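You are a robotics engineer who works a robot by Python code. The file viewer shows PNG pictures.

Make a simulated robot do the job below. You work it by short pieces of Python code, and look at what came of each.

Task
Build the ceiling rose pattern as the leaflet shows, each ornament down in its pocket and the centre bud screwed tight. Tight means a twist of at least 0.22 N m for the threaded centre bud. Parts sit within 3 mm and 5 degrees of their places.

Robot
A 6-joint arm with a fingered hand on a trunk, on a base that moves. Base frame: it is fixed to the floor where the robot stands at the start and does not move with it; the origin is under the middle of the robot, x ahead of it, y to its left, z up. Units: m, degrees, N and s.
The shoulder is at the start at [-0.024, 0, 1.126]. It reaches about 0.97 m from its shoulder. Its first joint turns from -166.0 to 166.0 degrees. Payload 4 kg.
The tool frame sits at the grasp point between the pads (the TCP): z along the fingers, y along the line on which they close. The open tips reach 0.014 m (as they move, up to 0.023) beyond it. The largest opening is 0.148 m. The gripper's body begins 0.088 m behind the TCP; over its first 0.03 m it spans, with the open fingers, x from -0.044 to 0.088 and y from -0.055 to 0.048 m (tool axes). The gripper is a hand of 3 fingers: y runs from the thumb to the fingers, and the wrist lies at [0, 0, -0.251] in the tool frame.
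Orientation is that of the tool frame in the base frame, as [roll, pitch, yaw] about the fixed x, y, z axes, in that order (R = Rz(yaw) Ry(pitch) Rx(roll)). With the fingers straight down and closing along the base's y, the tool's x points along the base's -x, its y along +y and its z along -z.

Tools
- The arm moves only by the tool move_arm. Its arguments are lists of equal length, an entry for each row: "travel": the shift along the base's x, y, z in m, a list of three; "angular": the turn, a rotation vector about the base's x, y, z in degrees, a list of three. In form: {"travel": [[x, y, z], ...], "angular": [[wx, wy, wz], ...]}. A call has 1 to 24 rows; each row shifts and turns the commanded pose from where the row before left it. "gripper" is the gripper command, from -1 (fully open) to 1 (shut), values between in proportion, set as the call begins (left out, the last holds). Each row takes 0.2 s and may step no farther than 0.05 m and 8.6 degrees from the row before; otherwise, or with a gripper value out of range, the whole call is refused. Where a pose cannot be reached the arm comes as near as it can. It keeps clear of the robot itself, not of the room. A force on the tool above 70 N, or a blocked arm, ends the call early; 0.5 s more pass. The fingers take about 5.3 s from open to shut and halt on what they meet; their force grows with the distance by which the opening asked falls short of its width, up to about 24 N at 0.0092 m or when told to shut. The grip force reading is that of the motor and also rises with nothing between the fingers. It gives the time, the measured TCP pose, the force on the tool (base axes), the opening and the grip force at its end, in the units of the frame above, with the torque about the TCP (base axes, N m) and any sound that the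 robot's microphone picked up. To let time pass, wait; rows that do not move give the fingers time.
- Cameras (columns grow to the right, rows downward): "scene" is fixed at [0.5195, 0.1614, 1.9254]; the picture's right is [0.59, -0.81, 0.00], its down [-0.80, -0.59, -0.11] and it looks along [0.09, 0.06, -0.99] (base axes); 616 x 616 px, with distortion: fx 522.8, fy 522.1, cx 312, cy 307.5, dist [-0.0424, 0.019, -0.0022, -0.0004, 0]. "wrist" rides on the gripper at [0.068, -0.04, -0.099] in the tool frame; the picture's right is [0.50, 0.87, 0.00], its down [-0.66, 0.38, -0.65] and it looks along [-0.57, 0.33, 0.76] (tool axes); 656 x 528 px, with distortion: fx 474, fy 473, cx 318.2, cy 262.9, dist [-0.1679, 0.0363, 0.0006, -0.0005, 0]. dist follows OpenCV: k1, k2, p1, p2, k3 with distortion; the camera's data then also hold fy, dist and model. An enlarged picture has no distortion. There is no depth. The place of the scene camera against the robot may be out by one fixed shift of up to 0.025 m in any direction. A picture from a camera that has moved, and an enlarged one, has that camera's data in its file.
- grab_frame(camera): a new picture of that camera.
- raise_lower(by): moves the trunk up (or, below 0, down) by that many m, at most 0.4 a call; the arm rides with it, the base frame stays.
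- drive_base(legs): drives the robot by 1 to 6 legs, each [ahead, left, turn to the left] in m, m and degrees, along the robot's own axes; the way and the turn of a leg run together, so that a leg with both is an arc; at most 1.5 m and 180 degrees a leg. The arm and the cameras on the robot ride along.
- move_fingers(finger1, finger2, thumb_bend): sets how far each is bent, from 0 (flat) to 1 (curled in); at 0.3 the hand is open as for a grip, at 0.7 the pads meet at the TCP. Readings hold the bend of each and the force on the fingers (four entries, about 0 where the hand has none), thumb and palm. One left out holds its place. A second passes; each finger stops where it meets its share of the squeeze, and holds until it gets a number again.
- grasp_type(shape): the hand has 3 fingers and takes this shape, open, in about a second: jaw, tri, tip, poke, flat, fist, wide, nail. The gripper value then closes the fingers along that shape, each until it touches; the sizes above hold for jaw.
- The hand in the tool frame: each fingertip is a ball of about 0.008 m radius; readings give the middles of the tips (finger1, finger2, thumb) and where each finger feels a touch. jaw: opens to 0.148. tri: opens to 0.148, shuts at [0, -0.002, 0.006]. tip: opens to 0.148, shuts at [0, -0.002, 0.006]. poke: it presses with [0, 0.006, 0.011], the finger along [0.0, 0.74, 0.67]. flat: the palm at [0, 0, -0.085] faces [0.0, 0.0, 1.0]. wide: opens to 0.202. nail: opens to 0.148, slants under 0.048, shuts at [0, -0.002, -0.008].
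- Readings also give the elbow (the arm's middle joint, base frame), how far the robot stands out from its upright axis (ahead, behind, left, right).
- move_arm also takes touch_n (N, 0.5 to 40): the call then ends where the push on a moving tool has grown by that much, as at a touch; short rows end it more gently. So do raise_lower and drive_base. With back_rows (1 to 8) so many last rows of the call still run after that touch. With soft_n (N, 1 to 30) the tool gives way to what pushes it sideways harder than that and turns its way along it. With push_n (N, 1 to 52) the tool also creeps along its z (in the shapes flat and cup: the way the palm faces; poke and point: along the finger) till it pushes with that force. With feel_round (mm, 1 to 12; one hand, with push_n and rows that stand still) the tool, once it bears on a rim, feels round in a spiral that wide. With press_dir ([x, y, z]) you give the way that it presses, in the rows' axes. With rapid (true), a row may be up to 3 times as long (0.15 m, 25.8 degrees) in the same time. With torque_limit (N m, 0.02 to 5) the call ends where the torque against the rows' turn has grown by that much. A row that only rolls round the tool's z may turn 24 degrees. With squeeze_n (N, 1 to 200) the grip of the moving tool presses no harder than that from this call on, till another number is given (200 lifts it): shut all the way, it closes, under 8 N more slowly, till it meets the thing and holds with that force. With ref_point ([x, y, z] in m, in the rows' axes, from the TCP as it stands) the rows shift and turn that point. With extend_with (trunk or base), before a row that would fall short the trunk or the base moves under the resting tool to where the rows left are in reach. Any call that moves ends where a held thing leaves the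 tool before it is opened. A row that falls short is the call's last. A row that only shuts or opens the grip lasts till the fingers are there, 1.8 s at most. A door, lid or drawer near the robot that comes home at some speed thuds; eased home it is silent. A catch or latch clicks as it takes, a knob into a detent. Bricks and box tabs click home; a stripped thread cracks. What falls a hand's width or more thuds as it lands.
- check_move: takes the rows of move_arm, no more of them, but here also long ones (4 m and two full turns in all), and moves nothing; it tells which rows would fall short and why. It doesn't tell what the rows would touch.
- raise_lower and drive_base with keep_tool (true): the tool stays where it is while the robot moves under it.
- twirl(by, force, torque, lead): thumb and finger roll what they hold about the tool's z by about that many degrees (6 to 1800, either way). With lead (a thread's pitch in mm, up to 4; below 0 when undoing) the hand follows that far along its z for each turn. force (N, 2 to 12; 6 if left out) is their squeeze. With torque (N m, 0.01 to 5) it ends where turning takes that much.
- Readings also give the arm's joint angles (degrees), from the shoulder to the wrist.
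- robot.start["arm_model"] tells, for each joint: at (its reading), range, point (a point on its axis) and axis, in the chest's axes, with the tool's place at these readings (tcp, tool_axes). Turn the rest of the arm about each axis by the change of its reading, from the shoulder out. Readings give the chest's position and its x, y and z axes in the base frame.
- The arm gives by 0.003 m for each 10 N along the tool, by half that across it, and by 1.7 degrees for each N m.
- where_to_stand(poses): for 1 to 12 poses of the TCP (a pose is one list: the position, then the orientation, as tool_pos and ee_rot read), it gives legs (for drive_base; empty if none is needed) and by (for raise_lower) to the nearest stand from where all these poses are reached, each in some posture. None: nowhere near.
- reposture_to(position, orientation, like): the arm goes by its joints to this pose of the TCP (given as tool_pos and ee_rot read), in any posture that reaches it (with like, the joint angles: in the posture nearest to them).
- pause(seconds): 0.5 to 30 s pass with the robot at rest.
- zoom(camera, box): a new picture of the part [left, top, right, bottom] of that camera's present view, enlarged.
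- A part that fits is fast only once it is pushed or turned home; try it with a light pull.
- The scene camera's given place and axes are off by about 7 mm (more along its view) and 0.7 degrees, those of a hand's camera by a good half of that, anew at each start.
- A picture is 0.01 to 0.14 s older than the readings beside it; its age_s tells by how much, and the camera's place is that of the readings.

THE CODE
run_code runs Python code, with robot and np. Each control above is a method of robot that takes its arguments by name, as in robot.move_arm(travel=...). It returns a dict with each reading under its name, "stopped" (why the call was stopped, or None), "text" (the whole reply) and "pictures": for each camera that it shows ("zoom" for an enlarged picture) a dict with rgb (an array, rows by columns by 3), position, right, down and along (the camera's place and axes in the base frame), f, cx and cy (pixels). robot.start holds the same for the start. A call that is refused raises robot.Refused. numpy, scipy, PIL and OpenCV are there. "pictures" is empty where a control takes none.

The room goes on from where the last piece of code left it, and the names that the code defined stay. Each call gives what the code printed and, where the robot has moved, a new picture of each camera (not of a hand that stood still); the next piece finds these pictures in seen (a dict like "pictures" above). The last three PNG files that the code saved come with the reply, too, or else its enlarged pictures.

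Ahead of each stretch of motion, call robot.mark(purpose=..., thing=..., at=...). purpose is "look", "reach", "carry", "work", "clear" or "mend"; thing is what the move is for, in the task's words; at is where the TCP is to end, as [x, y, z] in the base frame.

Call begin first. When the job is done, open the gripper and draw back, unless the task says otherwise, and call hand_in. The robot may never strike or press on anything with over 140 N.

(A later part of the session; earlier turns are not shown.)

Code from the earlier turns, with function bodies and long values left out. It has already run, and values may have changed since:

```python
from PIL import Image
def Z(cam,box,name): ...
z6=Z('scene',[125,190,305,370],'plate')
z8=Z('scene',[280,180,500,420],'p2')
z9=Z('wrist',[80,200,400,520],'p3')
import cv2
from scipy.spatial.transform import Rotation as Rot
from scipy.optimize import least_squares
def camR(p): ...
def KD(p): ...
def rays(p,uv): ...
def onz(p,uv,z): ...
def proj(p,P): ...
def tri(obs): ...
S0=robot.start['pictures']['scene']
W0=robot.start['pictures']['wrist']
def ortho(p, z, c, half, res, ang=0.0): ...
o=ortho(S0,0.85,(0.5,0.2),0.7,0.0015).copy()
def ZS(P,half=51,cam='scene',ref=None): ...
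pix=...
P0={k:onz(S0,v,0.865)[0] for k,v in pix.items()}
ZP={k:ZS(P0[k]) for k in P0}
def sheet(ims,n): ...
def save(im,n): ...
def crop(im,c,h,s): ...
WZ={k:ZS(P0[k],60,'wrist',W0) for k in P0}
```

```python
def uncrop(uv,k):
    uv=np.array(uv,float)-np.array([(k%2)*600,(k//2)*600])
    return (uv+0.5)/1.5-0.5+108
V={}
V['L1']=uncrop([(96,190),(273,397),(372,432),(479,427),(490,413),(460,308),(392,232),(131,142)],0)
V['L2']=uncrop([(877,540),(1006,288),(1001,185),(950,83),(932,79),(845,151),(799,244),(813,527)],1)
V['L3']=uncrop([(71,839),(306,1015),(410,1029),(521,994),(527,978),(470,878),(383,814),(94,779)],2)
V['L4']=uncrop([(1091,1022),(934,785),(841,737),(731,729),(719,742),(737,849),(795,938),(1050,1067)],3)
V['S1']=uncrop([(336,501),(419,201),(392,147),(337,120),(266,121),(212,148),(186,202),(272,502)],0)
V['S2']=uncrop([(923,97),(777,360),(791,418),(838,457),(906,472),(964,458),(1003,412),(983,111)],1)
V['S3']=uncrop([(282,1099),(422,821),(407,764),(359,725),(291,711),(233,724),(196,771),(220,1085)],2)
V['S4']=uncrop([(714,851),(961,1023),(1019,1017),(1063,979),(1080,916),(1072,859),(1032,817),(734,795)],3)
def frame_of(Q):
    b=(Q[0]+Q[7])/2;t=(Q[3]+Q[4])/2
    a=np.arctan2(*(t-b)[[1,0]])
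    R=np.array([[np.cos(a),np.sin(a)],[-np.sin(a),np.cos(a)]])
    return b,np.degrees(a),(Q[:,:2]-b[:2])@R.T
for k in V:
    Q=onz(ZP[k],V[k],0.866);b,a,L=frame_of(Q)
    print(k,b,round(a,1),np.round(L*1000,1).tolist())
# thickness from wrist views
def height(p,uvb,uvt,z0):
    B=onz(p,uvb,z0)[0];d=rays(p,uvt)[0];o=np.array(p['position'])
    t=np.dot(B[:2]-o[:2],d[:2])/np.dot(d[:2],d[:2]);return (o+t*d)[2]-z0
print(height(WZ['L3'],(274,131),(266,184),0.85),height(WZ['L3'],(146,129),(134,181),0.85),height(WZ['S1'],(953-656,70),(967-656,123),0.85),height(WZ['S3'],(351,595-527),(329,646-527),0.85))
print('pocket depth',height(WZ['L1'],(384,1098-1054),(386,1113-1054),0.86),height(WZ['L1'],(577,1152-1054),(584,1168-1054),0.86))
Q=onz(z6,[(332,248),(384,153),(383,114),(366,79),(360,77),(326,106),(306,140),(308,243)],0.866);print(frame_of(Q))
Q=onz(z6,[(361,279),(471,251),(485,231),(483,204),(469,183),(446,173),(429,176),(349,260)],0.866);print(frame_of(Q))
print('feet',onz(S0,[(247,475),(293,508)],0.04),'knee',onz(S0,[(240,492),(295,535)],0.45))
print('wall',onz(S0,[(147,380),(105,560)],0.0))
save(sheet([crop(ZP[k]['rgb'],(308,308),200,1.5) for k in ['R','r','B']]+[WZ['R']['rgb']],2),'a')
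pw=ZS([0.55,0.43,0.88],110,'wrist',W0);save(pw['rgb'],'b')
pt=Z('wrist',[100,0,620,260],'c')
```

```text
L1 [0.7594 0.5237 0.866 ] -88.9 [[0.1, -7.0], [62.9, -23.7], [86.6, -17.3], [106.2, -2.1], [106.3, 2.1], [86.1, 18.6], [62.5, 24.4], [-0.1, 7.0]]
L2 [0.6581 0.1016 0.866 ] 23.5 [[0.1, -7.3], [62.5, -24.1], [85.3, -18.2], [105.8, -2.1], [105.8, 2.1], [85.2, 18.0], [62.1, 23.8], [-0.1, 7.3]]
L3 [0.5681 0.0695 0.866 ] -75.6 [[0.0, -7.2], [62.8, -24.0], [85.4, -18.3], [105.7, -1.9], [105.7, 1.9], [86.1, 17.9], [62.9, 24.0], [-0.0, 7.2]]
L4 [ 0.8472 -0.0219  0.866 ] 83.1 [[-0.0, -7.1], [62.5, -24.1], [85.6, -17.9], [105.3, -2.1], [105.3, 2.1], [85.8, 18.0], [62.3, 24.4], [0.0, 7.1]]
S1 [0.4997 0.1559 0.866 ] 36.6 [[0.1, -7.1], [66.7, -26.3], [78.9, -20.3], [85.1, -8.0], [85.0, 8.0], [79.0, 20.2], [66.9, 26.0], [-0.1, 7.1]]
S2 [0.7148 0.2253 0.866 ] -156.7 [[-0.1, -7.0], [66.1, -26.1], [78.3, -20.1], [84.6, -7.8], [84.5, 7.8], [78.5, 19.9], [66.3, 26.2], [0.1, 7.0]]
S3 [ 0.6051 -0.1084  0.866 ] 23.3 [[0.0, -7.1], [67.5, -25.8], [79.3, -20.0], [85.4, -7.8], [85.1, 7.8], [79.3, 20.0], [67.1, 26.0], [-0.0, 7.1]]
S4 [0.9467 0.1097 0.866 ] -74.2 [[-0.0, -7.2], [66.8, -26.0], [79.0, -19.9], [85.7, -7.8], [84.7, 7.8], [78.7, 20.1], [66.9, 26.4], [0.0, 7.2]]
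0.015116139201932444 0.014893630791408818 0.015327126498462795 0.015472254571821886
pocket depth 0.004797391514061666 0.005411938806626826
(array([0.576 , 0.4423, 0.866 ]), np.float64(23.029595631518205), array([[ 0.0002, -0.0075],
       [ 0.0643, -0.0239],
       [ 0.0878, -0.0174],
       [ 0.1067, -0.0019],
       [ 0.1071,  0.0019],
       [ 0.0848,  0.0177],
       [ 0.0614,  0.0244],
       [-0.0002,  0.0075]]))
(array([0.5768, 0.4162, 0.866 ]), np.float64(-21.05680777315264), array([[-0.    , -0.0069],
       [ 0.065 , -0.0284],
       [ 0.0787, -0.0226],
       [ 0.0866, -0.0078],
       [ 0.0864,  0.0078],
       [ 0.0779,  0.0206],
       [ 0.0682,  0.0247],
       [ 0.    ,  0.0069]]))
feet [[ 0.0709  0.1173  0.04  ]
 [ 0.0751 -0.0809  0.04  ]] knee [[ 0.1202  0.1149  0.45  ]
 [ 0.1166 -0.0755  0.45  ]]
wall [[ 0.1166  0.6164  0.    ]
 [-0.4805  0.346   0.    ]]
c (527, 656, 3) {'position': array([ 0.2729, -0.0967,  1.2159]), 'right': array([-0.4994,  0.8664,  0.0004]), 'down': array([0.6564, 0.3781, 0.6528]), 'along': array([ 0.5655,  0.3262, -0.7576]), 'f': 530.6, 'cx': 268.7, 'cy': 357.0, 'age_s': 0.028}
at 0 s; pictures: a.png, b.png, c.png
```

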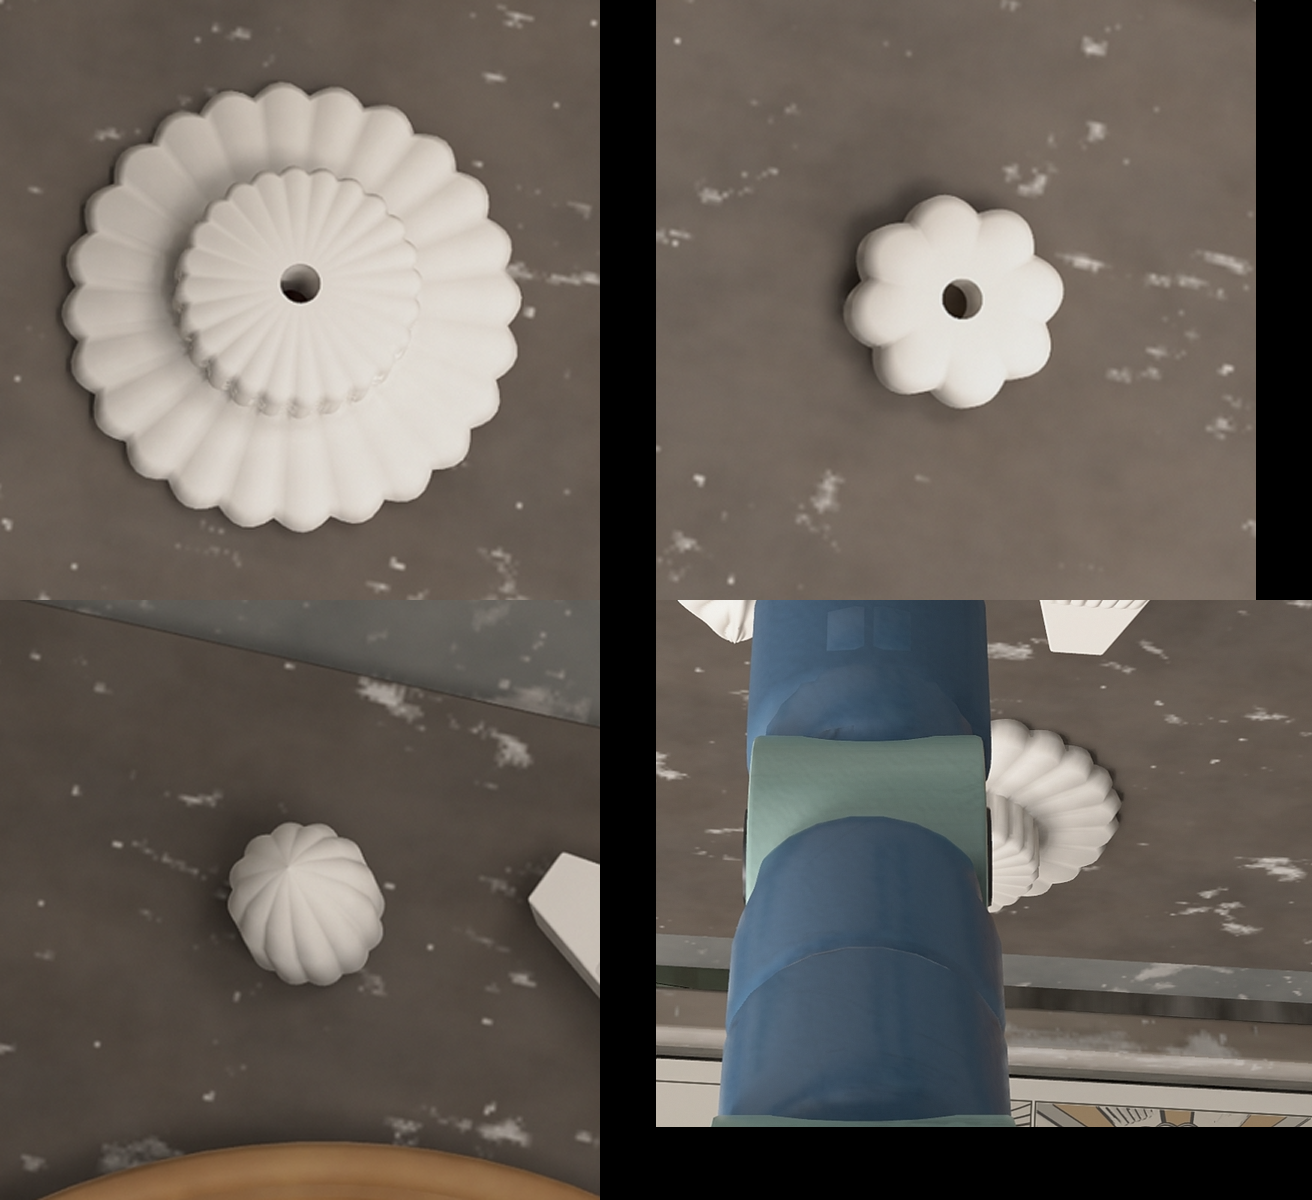

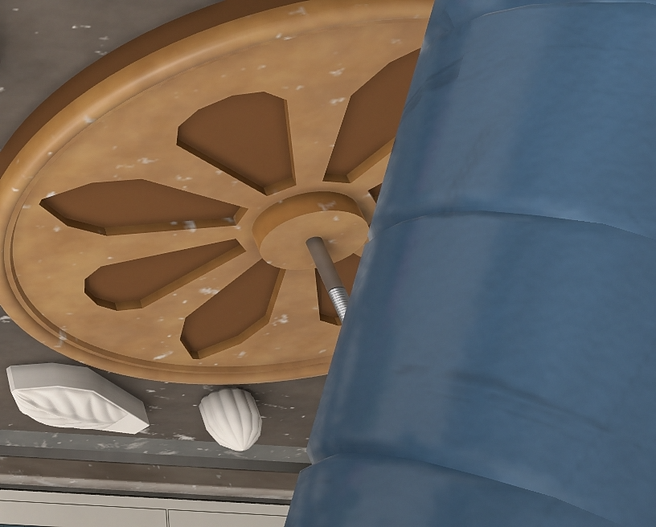

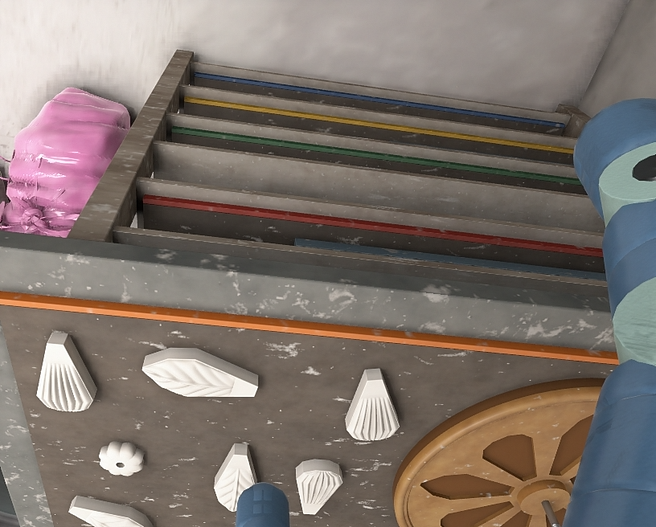

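```python
A0=np.radians(23.4);e1=np.array([np.cos(A0),np.sin(A0),0]);e2=np.array([-np.sin(A0),np.cos(A0),0])
pts=[(0.965,0.05),(0.858,0.05),(0.66,-0.085),(0.72,0.57),(0.76,0.45),(0.825,0.25),(0.5,0.53),(0.44,0.39),(0.55,0.19)]
for z in (0.857,0.90):
    r=robot.where_to_stand(poses=[[x,y,z,180,0,120] for x,y in pts]);print(r['text'])
for x,y in pts: print(x,y,round(e1@[x,y,0],3),round(e2@[x,y,0],3))
# leaflet stand
for a,b in [((484,148),(196,509)),((434,133),(257,524))]:
    X,e=tri([(S0,a),(W0,b)]);print(X,e,X@e1,X@e2)
print(robot.check_move(travel=[[0.3,0,-0.25],[0.03,0,0],[0.03,0,0],[0.03,0,0],[0.03,0,0],[0.03,0,0]],angular=[[0,0,0]]*6)['text'])
print('leg foot',onz(pt,[(185,52),(572,108)],0.0)@e1)
```

```text
legs: None
by: None
legs: None
by: None
0.965 0.05 0.905 -0.337
0.858 0.05 0.807 -0.295
0.66 -0.085 0.572 -0.34
0.72 0.57 0.887 0.237
0.76 0.45 0.876 0.111
0.825 0.25 0.856 -0.098
0.5 0.53 0.669 0.288
0.44 0.39 0.559 0.183
0.55 0.19 0.58 -0.044
[1.08   0.1334 0.9131] [np.float64(0.004012788103282168), np.float64(0.004012788103282169)] 1.0442009281887432 -0.3064877985340479
[1.0373 0.2313 0.9312] [np.float64(0.0052680540665587415), np.float64(0.005268054066558883)] 1.0438532940587504 -0.1997079686958358
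would fall short: row 4, 5, 6 (row 4: the arm is stretched; short by 0.033 m and 0.0 degrees; no clear posture reaches the last pose from here; it does with the base 0.2 m ahead and 0.0 to the left; with extend_with the robot looks for a place from which the rows are in reach)
fingertips at the last pose, as now bent (base frame): [[0.72, -0.016, 0.861], [0.862, -0.016, 0.861], [0.791, -0.139, 0.861]]
leg foot [0.4631 0.475 ]
at 0 s; pictures: scene, wrist
```

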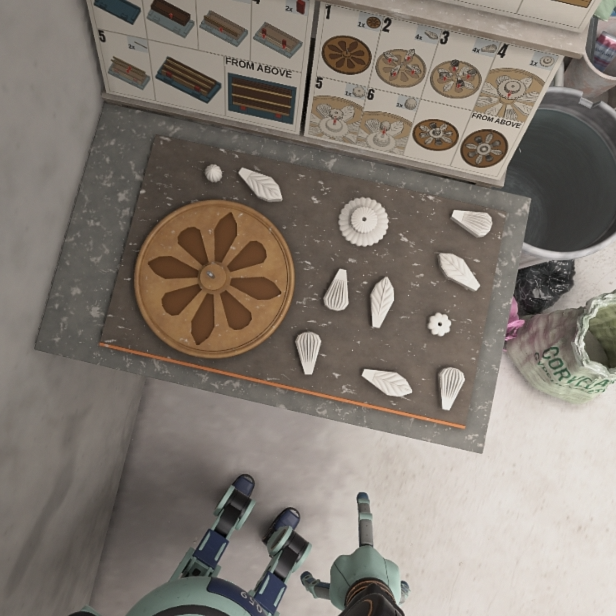

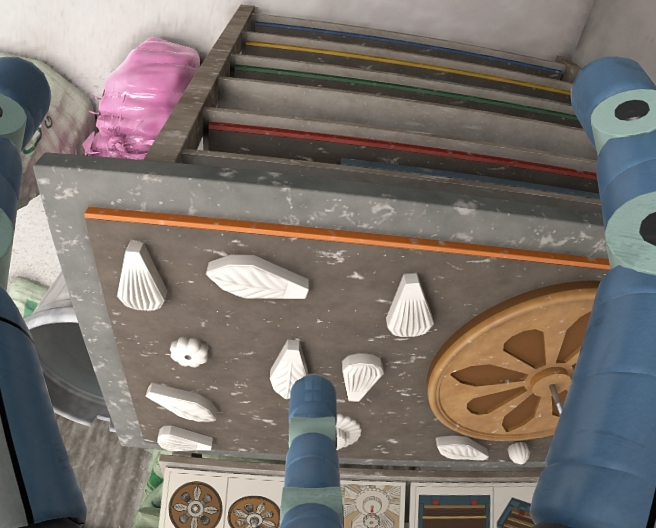

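```python
def wts(idx,z=0.86,yaw=120):
    r=robot.where_to_stand(poses=[[*pts[i],z,180,0,yaw] for i in idx])
    s=''
    if r['legs']:
        p=np.array([0,0,0.]);h=0
        for a,l,t in r['legs']:
            p[:2]+=[a*np.cos(h)-l*np.sin(h),a*np.sin(h)+l*np.cos(h)];h+=np.radians(t)
        s=(p,round(p@e1,3),round(p@e2,3),np.degrees(h))
    print(idx,r['legs'],r['by'],s)
for idx in ([0],[3],[4],[1,4],[0,6,7],[1,2,4,5,6,7,8],[1,2,3,4,5,6,7,8],[0,1,2,4,5,6,7,8]): wts(idx)
for z in (0.9,1.0,1.1,1.2): print(z,onz(S0,[(215,575),(250,582),(280,603),(150,592)],z))
```

```text
[0] [[0.6, -0.525, 0.0], [0.0, 0.0, -30.0]] 0.0 (array([ 0.6  , -0.525,  0.   ]), np.float64(0.342), np.float64(-0.72), np.float64(-29.999999999999996))
[3] [[1.125, 0.675, 0.0], [0.0, 0.0, -15.0]] -0.2 (array([1.125, 0.675, 0.   ]), np.float64(1.301), np.float64(0.173), np.float64(-14.999999999999998))
[4] [[0.15, 0.15, 0.0], [0.0, 0.0, -60.0]] 0.0 (array([0.15, 0.15, 0.  ]), np.float64(0.197), np.float64(0.078), np.float64(-59.99999999999999))
[1, 4] None None 
[0, 6, 7] None None 
[1, 2, 4, 5, 6, 7, 8] None None 
[1, 2, 3, 4, 5, 6, 7, 8] None None 
[0, 1, 2, 4, 5, 6, 7, 8] None None 
0.9 [[ 0.0901  0.0748  0.9   ]
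 [ 0.1192  0.0138  0.9   ]
 [ 0.1217 -0.0547  0.9   ]
 [-0.0083  0.1549  0.9   ]]
1.0 [[ 0.132   0.0832  1.    ]
 [ 0.1582  0.0282  1.    ]
 [ 0.1605 -0.0337  1.    ]
 [ 0.0431  0.1555  1.    ]]
1.1 [[ 0.1739  0.0917  1.1   ]
 [ 0.1973  0.0426  1.1   ]
 [ 0.1993 -0.0126  1.1   ]
 [ 0.0946  0.1561  1.1   ]]
1.2 [[0.2158 0.1001 1.2   ]
 [0.2363 0.057  1.2   ]
 [0.2381 0.0085 1.2   ]
 [0.1461 0.1568 1.2   ]]
at 0 s; pictures: scene, wrist
```

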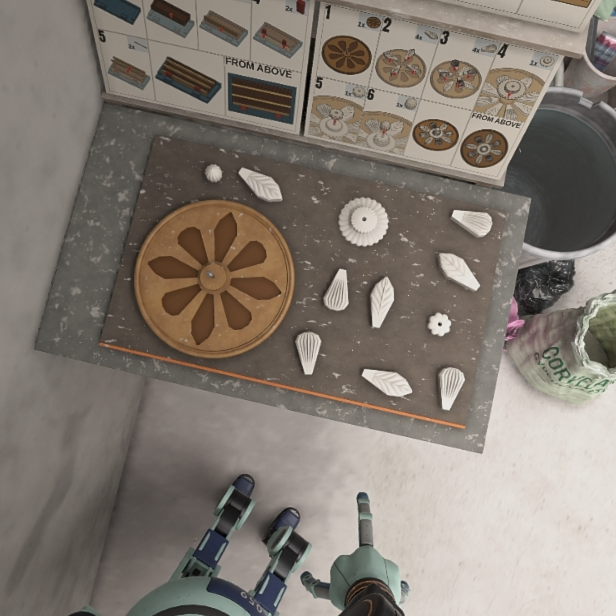

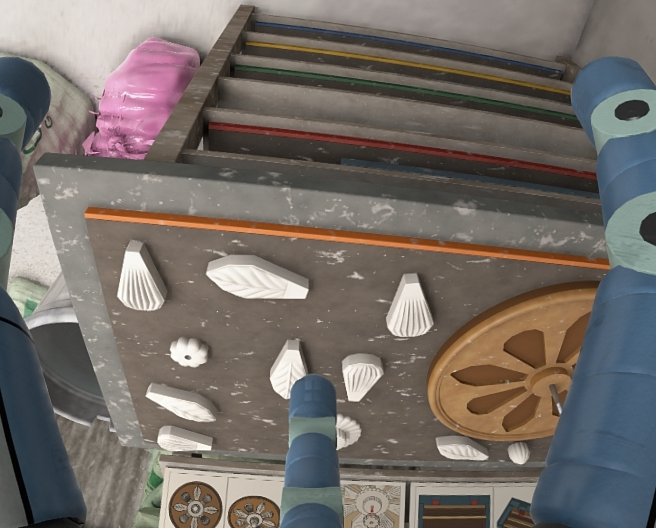

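```python
zb=Z('scene',[50,440,330,616],'a')
def wts2(L,z=0.86,yaw=120):
    r=robot.where_to_stand(poses=[[*(a*e1+b*e2)[:2],z,180,0,yaw] for a,b in L])
    s=''
    if r['legs']:
        p=np.array([0,0,0.]);h=0
        for a,l,t in r['legs']:
            p[:2]+=[a*np.cos(h)-l*np.sin(h),a*np.sin(h)+l*np.cos(h)];h+=np.radians(t)
        s=(round(p@e1,3),round(p@e2,3),round(np.degrees(h)-23.4))
    print(L,r['legs'],r['by'],s)
for a in (0.72,0.76,0.8,0.83,0.86,0.88,0.9,0.92): wts2([(a,-0.1)])
for a in (0.7,0.74,0.78,0.82): wts2([(a,-0.25),(a,0.15)])
```

```text
a (616, 616, 3) {'position': array([0.5195, 0.1614, 1.9254]), 'right': array([ 0.5899, -0.8075,  0.    ]), 'down': array([-0.8026, -0.5864, -0.1092]), 'along': array([ 0.0882,  0.0644, -0.994 ]), 'f': 1126.2, 'cx': 576.3, 'cy': -75.6, 'age_s': 0.038}
[(0.72, -0.1)] [[0.15, 0.15, 0.0]] 0.0 (np.float64(0.197), np.float64(0.078), -23)
[(0.76, -0.1)] [[0.225, -0.075, 0.0]] 0.0 (np.float64(0.177), np.float64(-0.158), -23)
[(0.8, -0.1)] [[0.225, -0.075, 0.0]] 0.0 (np.float64(0.177), np.float64(-0.158), -23)
[(0.83, -0.1)] [[0.225, -0.075, 0.0]] 0.0 (np.float64(0.177), np.float64(-0.158), -23)
[(0.86, -0.1)] [[1.125, 0.675, 0.0], [0.0, 0.0, -15.0]] -0.2 (np.float64(1.301), np.float64(0.173), -38)
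[(0.88, -0.1)] [[1.125, 0.675, 0.0], [0.0, 0.0, -15.0]] -0.2 (np.float64(1.301), np.float64(0.173), -38)
[(0.9, -0.1)] [[1.125, 0.675, 0.0], [0.0, 0.0, -15.0]] -0.2 (np.float64(1.301), np.float64(0.173), -38)
[(0.92, -0.1)] [[1.125, 0.675, 0.0], [0.0, 0.0, -15.0]] -0.2 (np.float64(1.301), np.float64(0.173), -38)
[(0.7, -0.25), (0.7, 0.15)] [[0.15, 0.075, 0.0]] 0.0 (np.float64(0.167), np.float64(0.009), -23)
[(0.74, -0.25), (0.74, 0.15)] [[0.15, 0.15, 0.0]] 0.0 (np.float64(0.197), np.float64(0.078), -23)
[(0.78, -0.25), (0.78, 0.15)] [[0.225, -0.075, 0.0], [0.0, 0.0, -30.0]] 0.0 (np.float64(0.177), np.float64(-0.158), -53)
[(0.82, -0.25), (0.82, 0.15)] [[1.125, 0.675, 0.0], [0.0, 0.0, -15.0]] -0.2 (np.float64(1.301), np.float64(0.173), -38)
at 0 s; pictures: scene, wrist, a.png
```

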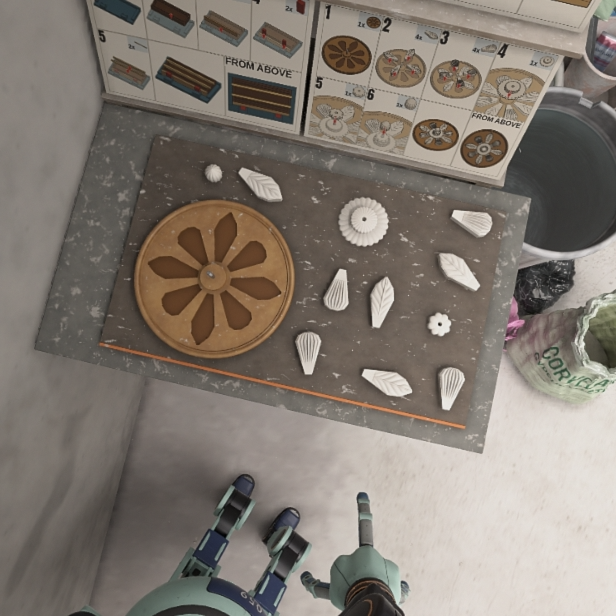

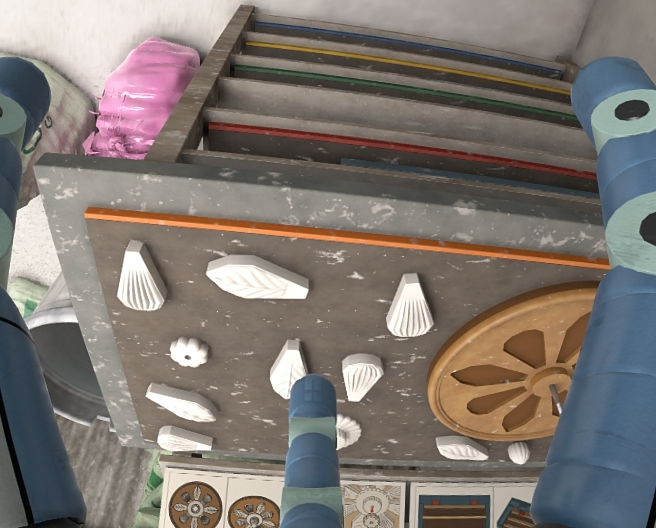

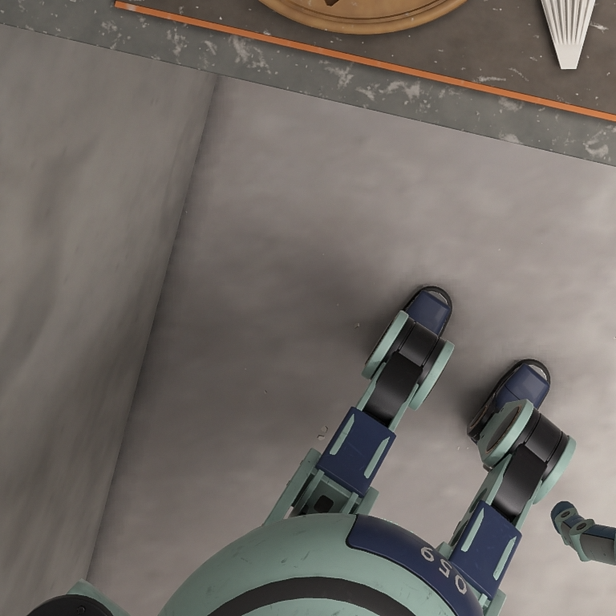

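```python
def fitc(Q):
    A=np.c_[2*Q[:,0],2*Q[:,1],np.ones(len(Q))];s=np.linalg.lstsq(A,(Q[:,:2]**2).sum(1),rcond=None)[0]
    return s[:2],np.sqrt(s[2]+s[0]**2+s[1]**2)
sil=[(158,614),(178,588),(200,566),(250,533),(300,517),(350,514),(400,525),(450,553),(490,597)]
for z in (0.8,0.85,0.9,0.95,1.0): print(z,fitc(onz(zb,sil,z)))
for z in (0.35,0.45,0.55): print('knee',z,onz(zb,[(402,311),(450,342),(527,400),(573,436)],z).round(3).tolist())
print('other',[onz(zb,[(85,580)],z) for z in (0.8,0.9,1.0)])
def toolR(r): return Rot.from_euler('xyz',r['ee_rot'],degrees=True).as_matrix()
st=robot.start
tips=np.array(st['tool_pos'])+np.array(st['fingertips'])@toolR(st).T
zh=robot.zoom(camera='scene',box=[290,485,420,615])['pictures']['zoom']
im=zh['rgb'].copy()
for u in proj(zh,tips): cv2.circle(im,(int(u[0]),int(u[1])),int(zh['f']*0.008/0.79),(255,0,0),1)
save(im,'a');print(tips)
```

```text
0.8 (array([-0.1256, -0.0233]), np.float64(0.19005081377800578))
0.85 (array([-0.097 , -0.0151]), np.float64(0.1816071131480958))
0.9 (array([-0.0683, -0.0069]), np.float64(0.1731634125181866))
0.95 (array([-0.0397,  0.0013]), np.float64(0.164719711888277))
1.0 (array([-0.011 ,  0.0095]), np.float64(0.15627601125836738))
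knee 0.35 [[0.094, 0.143, 0.35], [0.1, 0.066, 0.35], [0.101, -0.063, 0.35], [0.1, -0.14, 0.35]]
knee 0.45 [[0.121, 0.144, 0.45], [0.126, 0.072, 0.45], [0.127, -0.048, 0.45], [0.126, -0.121, 0.45]]
knee 0.55 [[0.148, 0.146, 0.55], [0.153, 0.078, 0.55], [0.154, -0.034, 0.55], [0.153, -0.102, 0.55]]
other [array([[-0.1577,  0.2415,  0.8   ]]), array([[-0.0975,  0.2344,  0.9   ]]), array([[-0.0373,  0.2273,  1.    ]])]
[[ 0.2701 -0.0162  1.1104]
 [ 0.4124 -0.0155  1.1102]
 [ 0.3407 -0.1387  1.1104]]
at 0 s; pictures: a.png
```

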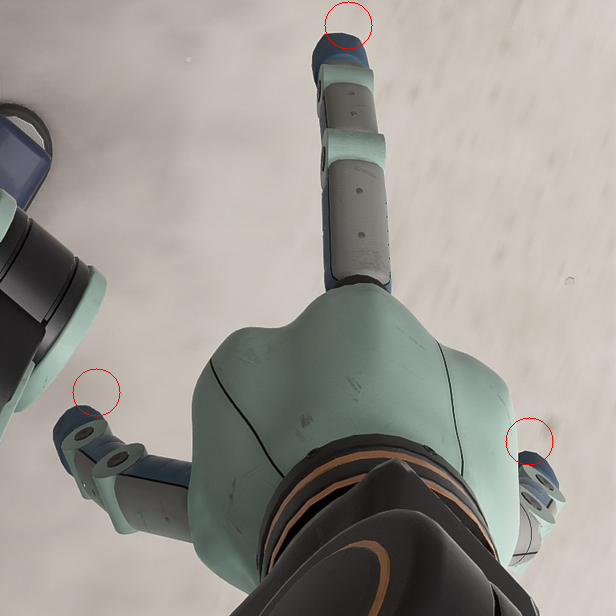

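```python
import time,pickle
t0=time.time()
def zoomp(cam,box): return robot.zoom(camera=cam,box=[int(b) for b in box])['pictures']['zoom']
ST=[zoomp('scene',[x,y,x+103,y+103]) for x in range(92,440,82) for y in range(125,380,72)]
def wtiles():
    return [zoomp('wrist',[x,y,x+246,y+198]) for x in (0,205,410) for y in (0,165,330)]
WT0=wtiles()
print(time.time()-t0)
def grid(c,half,res,ang,z):
    hx,hy=(half,half) if np.isscalar(half) else half
    nx=int(round(2*hy/res));ny=int(round(2*hx/res))
    a=np.radians(ang);u1=np.array([np.cos(a),np.sin(a)]);u2=np.array([-np.sin(a),np.cos(a)])
    jj,ii=np.meshgrid(np.arange(nx),np.arange(ny))
    XY=np.array(c[:2])+(hx-ii[...,None]*res)*u1+(hy-jj[...,None]*res)*u2
    return np.concatenate([XY,np.full((ny,nx,1),z)],-1)
def mosaic(tiles,G):
    ny,nx=G.shape[:2];out=np.zeros((ny,nx,3),np.uint8);best=np.zeros((ny,nx),np.float32)
    P=G.reshape(-1,3)
    for p in tiles:
        uv=proj(p,P).reshape(ny,nx,2).astype(np.float32);H,W=p['rgb'].shape[:2]
        fr=((P-p['position'])@np.array(p['along'])).reshape(ny,nx)>0.02
        m=np.minimum(np.minimum(uv[...,0],W-1-uv[...,0]),np.minimum(uv[...,1],H-1-uv[...,1]))*fr
        s=m>best
        if s.any():
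            out[s]=cv2.remap(p['rgb'],uv[...,0],uv[...,1],cv2.INTER_LINEAR)[s];best[s]=m[s]
    return out,best>0
MC=0.715*e1-0.0*e2
G=grid(MC,(0.25,0.42),0.0005,23.4,0.85)
ms,_=mosaic(ST,G);mw,_=mosaic(WT0,G)
save(ms,'a');save(mw,'b');print(time.time()-t0)
```

```text
42.826693534851074
46.62377047538757
at 0 s; pictures: a.png, b.png
```

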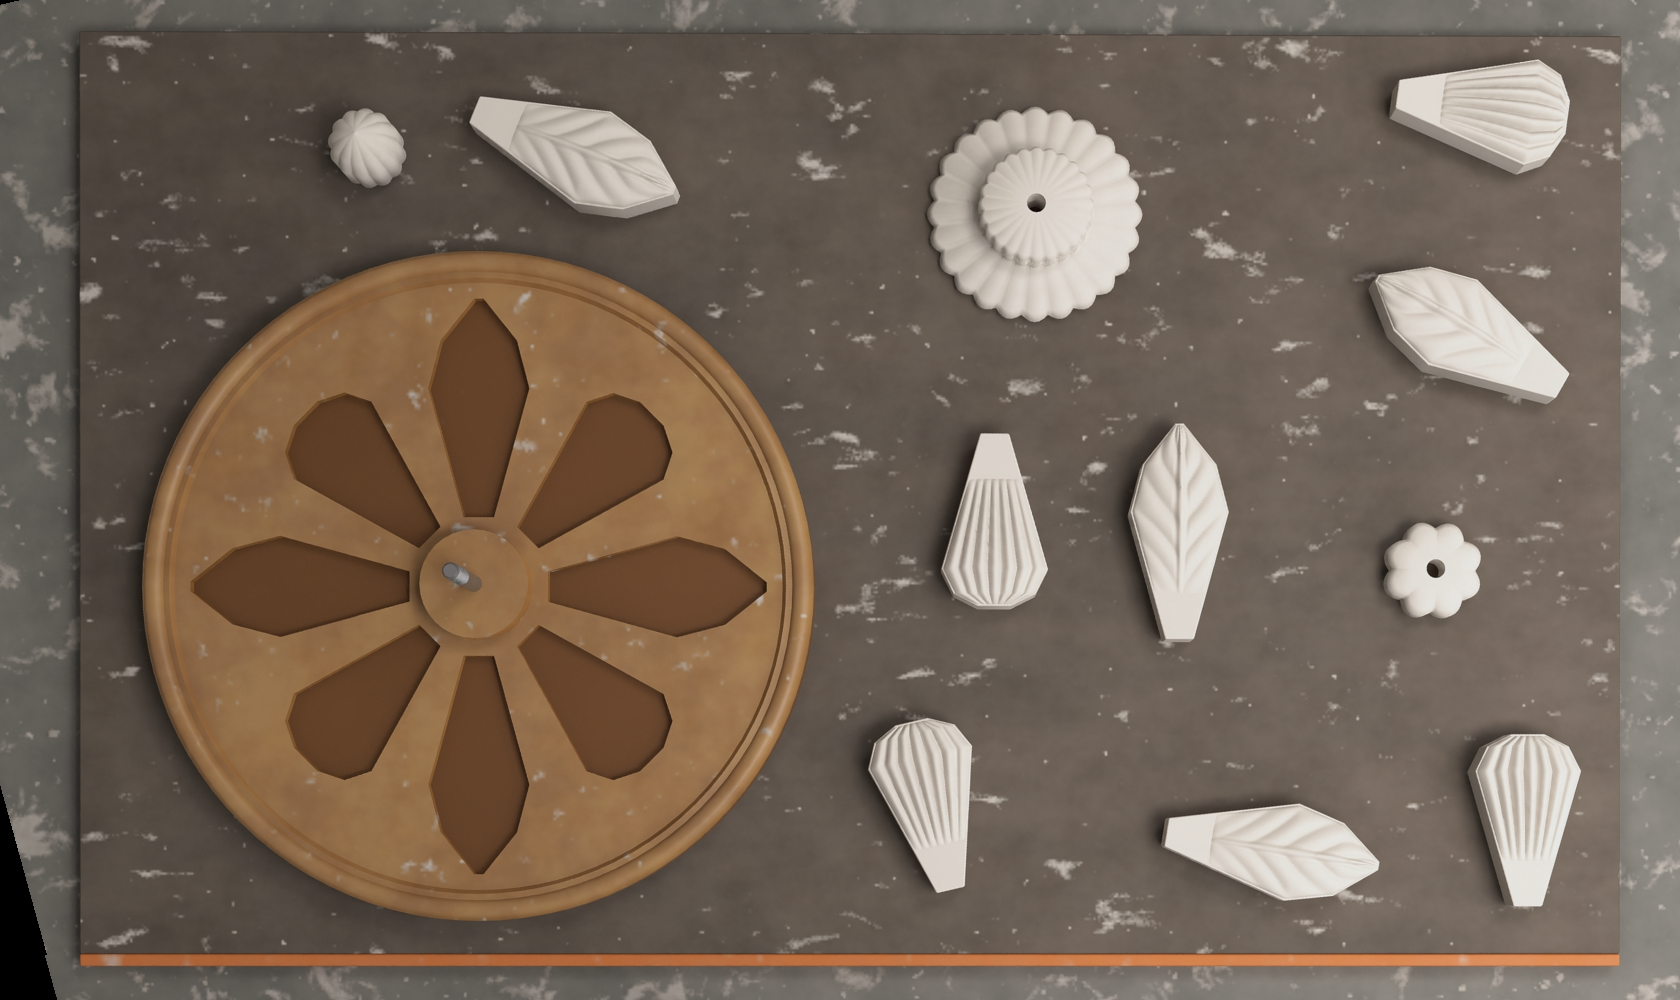

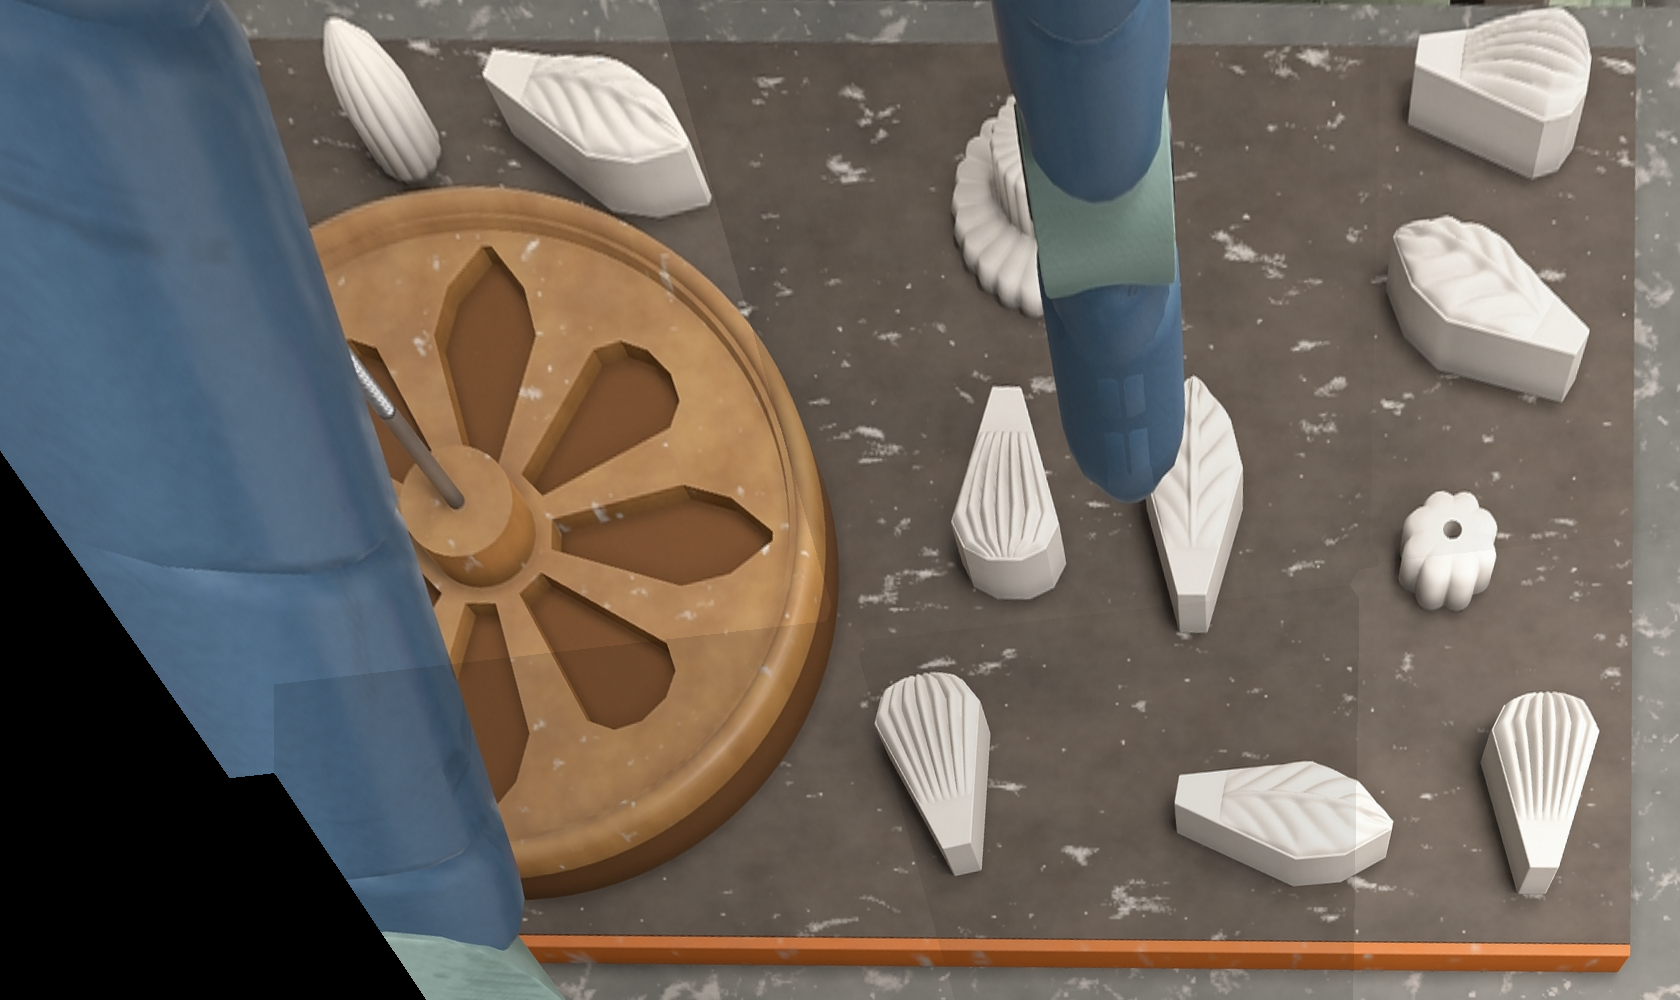

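```python
robot.mark(purpose='reach',thing='leaf ornament',at=[0.55,0.154,1.117])
r=robot.drive_base(legs=[[0.226,0.026,23.4]]);print(r['text'])
b=r['robot x, y, heading'];print(e1[:2]@b[:2],e2[:2]@b[:2])
```

```text
clock: 6.1
tool_pos: [0.5404, 0.1272, 1.1165]
ee_rot: [179.9, 0.0, -159.3]
wrist_force: [-0.7, -0.7, 0.6]
torque: [0.02, -0.01, 0.0]
gripper_width: 0.1477
gripper_force: 0.0
shape: jaw
bend: [0.3, 0.3, 0.3]
finger forces: [0.1, 0.1, 0.1, 0.0, 0.0, 0.0]
fingertips: [[0.0709, 0.0406, 0.0062], [-0.0714, 0.0411, 0.0064], [0.0005, -0.082, 0.0062]]
joint angles: [9.7, -6.0, 0.0, 117.0, 1.5, 61.5, -100.3]
elbow: [0.2246, 0.0694, 1.5001]
trunk travel left (down, up): [-0.275, 0.042]
robot x, y, heading: [0.2025, 0.06, 20.6]
stands out: [0.424, 0.278, 0.333, 0.26]
chest position: [0.15, 0.0425, 1.1304]
chest axes: [[0.9269, 0.3514, -0.1319], [-0.3545, 0.935, 0.0], [0.1233, 0.0468, 0.9913]]
stops so far: 1
stopped in leg 1: the robot was blocked (the scanner: something stands in the base's way); the commanded pose is now the measured one
0.20967418513909303 -0.025357170312504198
at 6 s; pictures: scene, wrist
```

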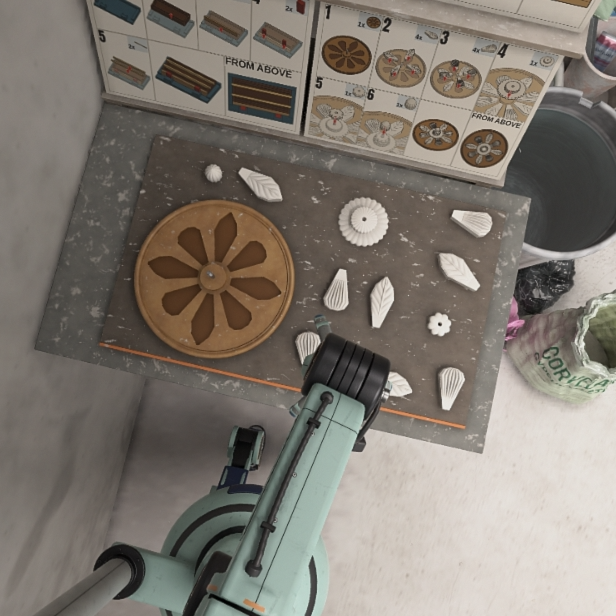

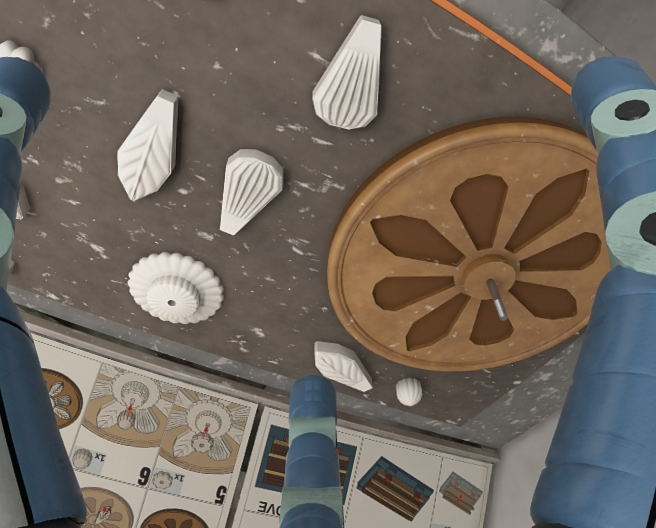

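```python
last=r
WT1=wtiles()
CAL=dict(sp=np.zeros(3),sr=np.zeros(3),wp=np.zeros(3),wr=np.zeros(3),zm=0.85,sf=1.0,wf=1.0)
def corr(p,cam,extra=None,C=None):
    C=C or CAL
    q=dict(p);R=camR(p);k=cam[0]
    pos=np.array(p['position'])+R@C[k+'p'];R=R@Rot.from_rotvec(C[k+'r']).as_matrix()
    if extra is not None: pos=pos+extra[:3];R=Rot.from_rotvec(extra[3:]).as_matrix()@R
    q.update(position=pos,right=R[:,0],down=R[:,1],along=R[:,2],f=p['f']*C[k+'f'])
    if 'fy' in p:q['fy']=p['fy']*C[k+'f']
    return q
def hp(im):
    g=cv2.cvtColor(im,cv2.COLOR_RGB2GRAY).astype(np.float32)
    return cv2.GaussianBlur(g,(0,0),1.0)-cv2.GaussianBlur(g,(0,0),6)
# reference features on the bare mat
GS=G;MS=ms
gray=cv2.cvtColor(ms,cv2.COLOR_RGB2GRAY)
obj=cv2.morphologyEx(((gray>135)|(ms[...,0].astype(int)-ms[...,2]>40)).astype(np.uint8),cv2.MORPH_OPEN,np.ones((9,9)))
n,lab,stt,_=cv2.connectedComponentsWithStats(obj);obj=np.isin(lab,[i for i in range(1,n) if stt[i,4]>2500]).astype(np.uint8)
free=1-cv2.dilate(obj,np.ones((45,45)));free[:55]=0;free[935:]=0;free[:,:100]=0;free[:,1600:]=0
FE=cv2.goodFeaturesToTrack(hp(ms),500,0.01,14,mask=free,blockSize=7).reshape(-1,2).astype(int)
FD=GS[FE[:,1],FE[:,0]]-S0['position'];FD=FD@camR(S0);FD=FD/FD[:,2:]
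print(len(FE))
def scene_pts(D,z,C=None):
    C=C or CAL
    q=corr(S0,'scene',C=C);d=(D*[1/C['sf'],1/C['sf'],1])@camR(q).T
    return q['position']+d*((z-q['position'][2])/d[:,2])[:,None]
def match(tiles,search=30,hw=14,thr=0.8):
    # sample the wrist view on the scene mosaic's own pixel grid
    T=[corr(t,'wrist') for t in tiles];out=[];HS=hp(MS);R0=camR(S0)
    n=hw+search+8
    jj,ii=np.meshgrid(np.arange(-n,n+1),np.arange(-n,n+1))
    def world(u,v):
        P=GS[0,0]-np.asarray(v).reshape(-1,1)*0.0005*e1-np.asarray(u).reshape(-1,1)*0.0005*e2
        D=(P-S0['position'])@R0;return scene_pts(D/D[:,2:],CAL['zm'])
    PW=scene_pts(FD,CAL['zm'])
    M=[]
    for t in T:
        uv=proj(t,PW);H,W=t['rgb'].shape[:2]
        M.append(np.minimum(np.minimum(uv[:,0],W-uv[:,0]),np.minimum(uv[:,1],H-uv[:,1]))*((PW-t['position'])@t['along']>0.02))
    M=np.array(M)
    for i,(u,v) in enumerate(FE):
        k=M[:,i].argmax()
        if M[k,i]<15: continue
        t=T[k];uv=proj(t,world(u+jj,v+ii)).reshape(2*n+1,2*n+1,2).astype(np.float32)
        w=hp(cv2.remap(t['rgb'],uv[...,0],uv[...,1],cv2.INTER_LINEAR,borderMode=cv2.BORDER_REPLICATE))[8:-8,8:-8]
        c=cv2.matchTemplate(w,HS[v-hw:v+hw+1,u-hw:u+hw+1],cv2.TM_CCOEFF_NORMED)
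        y,x=np.unravel_index(c.argmax(),c.shape)
        if c[y,x]<thr or min(x,y)==0 or max(x,y)==2*search: continue
        dx=0.5*(c[y,x-1]-c[y,x+1])/(c[y,x-1]-2*c[y,x]+c[y,x+1]);dy=0.5*(c[y-1,x]-c[y+1,x])/(c[y-1,x]-2*c[y,x]+c[y+1,x])
        P=world(u+x+dx-search,v+y+dy-search)[0];d=(P-t['position'])@camR(t)
        out.append((i,d[0]/d[2]*CAL['wf'],d[1]/d[2]*CAL['wf'],x+dx-search,y+dy-search))
    return np.array(out)
VIEWS=[]
def addview(tiles,stand,search=30):
    m=match(tiles,search);print('matches',len(m),'median shift mm',np.median(m[:,3:],0)*0.5)
    VIEWS.append(dict(p={k:v for k,v in tiles[0].items() if k!='rgb'},m=m,stand=stand))
addview(WT0,0,40);addview(WT1,1,40)
print([t['position'] for t in WT1[:3]])
def bundle(sig_stand=0.003,sp=0.0004,sr=0.001):
    nv=len(VIEWS);ns=max(v['stand'] for v in VIEWS)+1
    def unpack(x): return dict(sp=x[0:3],sr=x[3:6],wp=x[6:9],wr=x[9:12],zm=0.85+x[12],sf=1+x[13],wf=1+x[14])
    def ex(x,j):
        v=VIEWS[j];e=x[15+6*j:21+6*j].copy()
        if v['stand']!=1:
            s=x[15+6*nv+3*v['stand']:][:3];e[:2]+=s[:2];e[5]+=s[2];e[:3]+=np.cross([0,0,s[2]],v['p']['position']-np.array([0.55,0.43,0]))
        return e
    def res(x,split=False):
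        C=unpack(x);PW=scene_pts(FD,C['zm'],C);out=[]
        for j,v in enumerate(VIEWS):
            q=corr(v['p'],'wrist',ex(x,j),C);c=(PW[v['m'][:,0].astype(int)]-q['position'])@camR(q)
            e=(c[:,:2]/c[:,2:]*C['wf']-v['m'][:,1:3])*c[:,2:]/0.0002
            out.append(e)
        if split: return out
        e=np.concatenate(out);nr=np.linalg.norm(e,axis=1,keepdims=True)+1e-9
        e=e*np.sqrt(np.log1p(nr**2))/nr
        pr=np.r_[x[0:3]/0.015,x[3:6]/0.012,x[6:9]/0.003,x[9:12]/0.007,x[13:15]/0.003,(x[15:15+6*nv].reshape(-1,6)/np.r_[[sp]*3,[sr]*3]).ravel(),(x[15+6*nv:].reshape(-1,3)/[sig_stand,sig_stand,sig_stand*2]).ravel()]
        return np.r_[e.ravel(),pr,[f(C) for f in EXTRA]]
    s=least_squares(res,np.zeros(15+6*nv+3*ns) if 'X0' not in CAL else np.r_[CAL['X0'],np.zeros(6*nv+3*ns)],x_scale=0.001,max_nfev=200)
    sd=np.sqrt(np.diag(np.linalg.inv(s.jac.T@s.jac)))
    CAL.update(unpack(s.x));CAL['X0']=s.x[:15]
    print('cal*1000',(s.x[:15]*1000).round(2),'\nsd',(sd[:15]*1000).round(2),'\nstands',(s.x[15+6*nv:]*1000).round(2))
    for j,e in enumerate(res(s.x,True)):
        VIEWS[j]['ex']=ex(s.x,j)
        print(j,len(e),'med res mm',round(np.median(np.linalg.norm(e,axis=1))*0.2,3),(s.x[15+6*j:21+6*j]*1000).round(2))
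EXTRA=[]
bundle()
```

```text
382
matches 258 median shift mm [ 9.6673 -1.9375]
matches 270 median shift mm [ 9.9122 -3.4291]
[array([0.4887, 0.0664, 1.2157]), array([0.4887, 0.0664, 1.2157]), array([0.4887, 0.0664, 1.2157])]
cal*1000 [ 2.83 -8.09 19.43 -5.95  6.5   4.15  0.55 -0.   -0.97 -5.76  2.64 -1.39  7.04  0.89  0.41] 
sd [3.05 3.76 7.83 1.66 1.26 5.47 2.91 2.88 2.9  0.76 3.6  4.12 5.05 2.94 0.65] 
stands [0.39 1.14 1.79 0.   0.   0.  ]
0 258 med res mm 0.076 [ 0.01  0.02 -0.07  0.18 -0.9   0.06]
1 270 med res mm 0.063 [-0.01 -0.02  0.08 -0.38  0.72 -0.01]
at 6 s; pictures: 101_zoom.png, 102_zoom.png, 103_zoom.png
```

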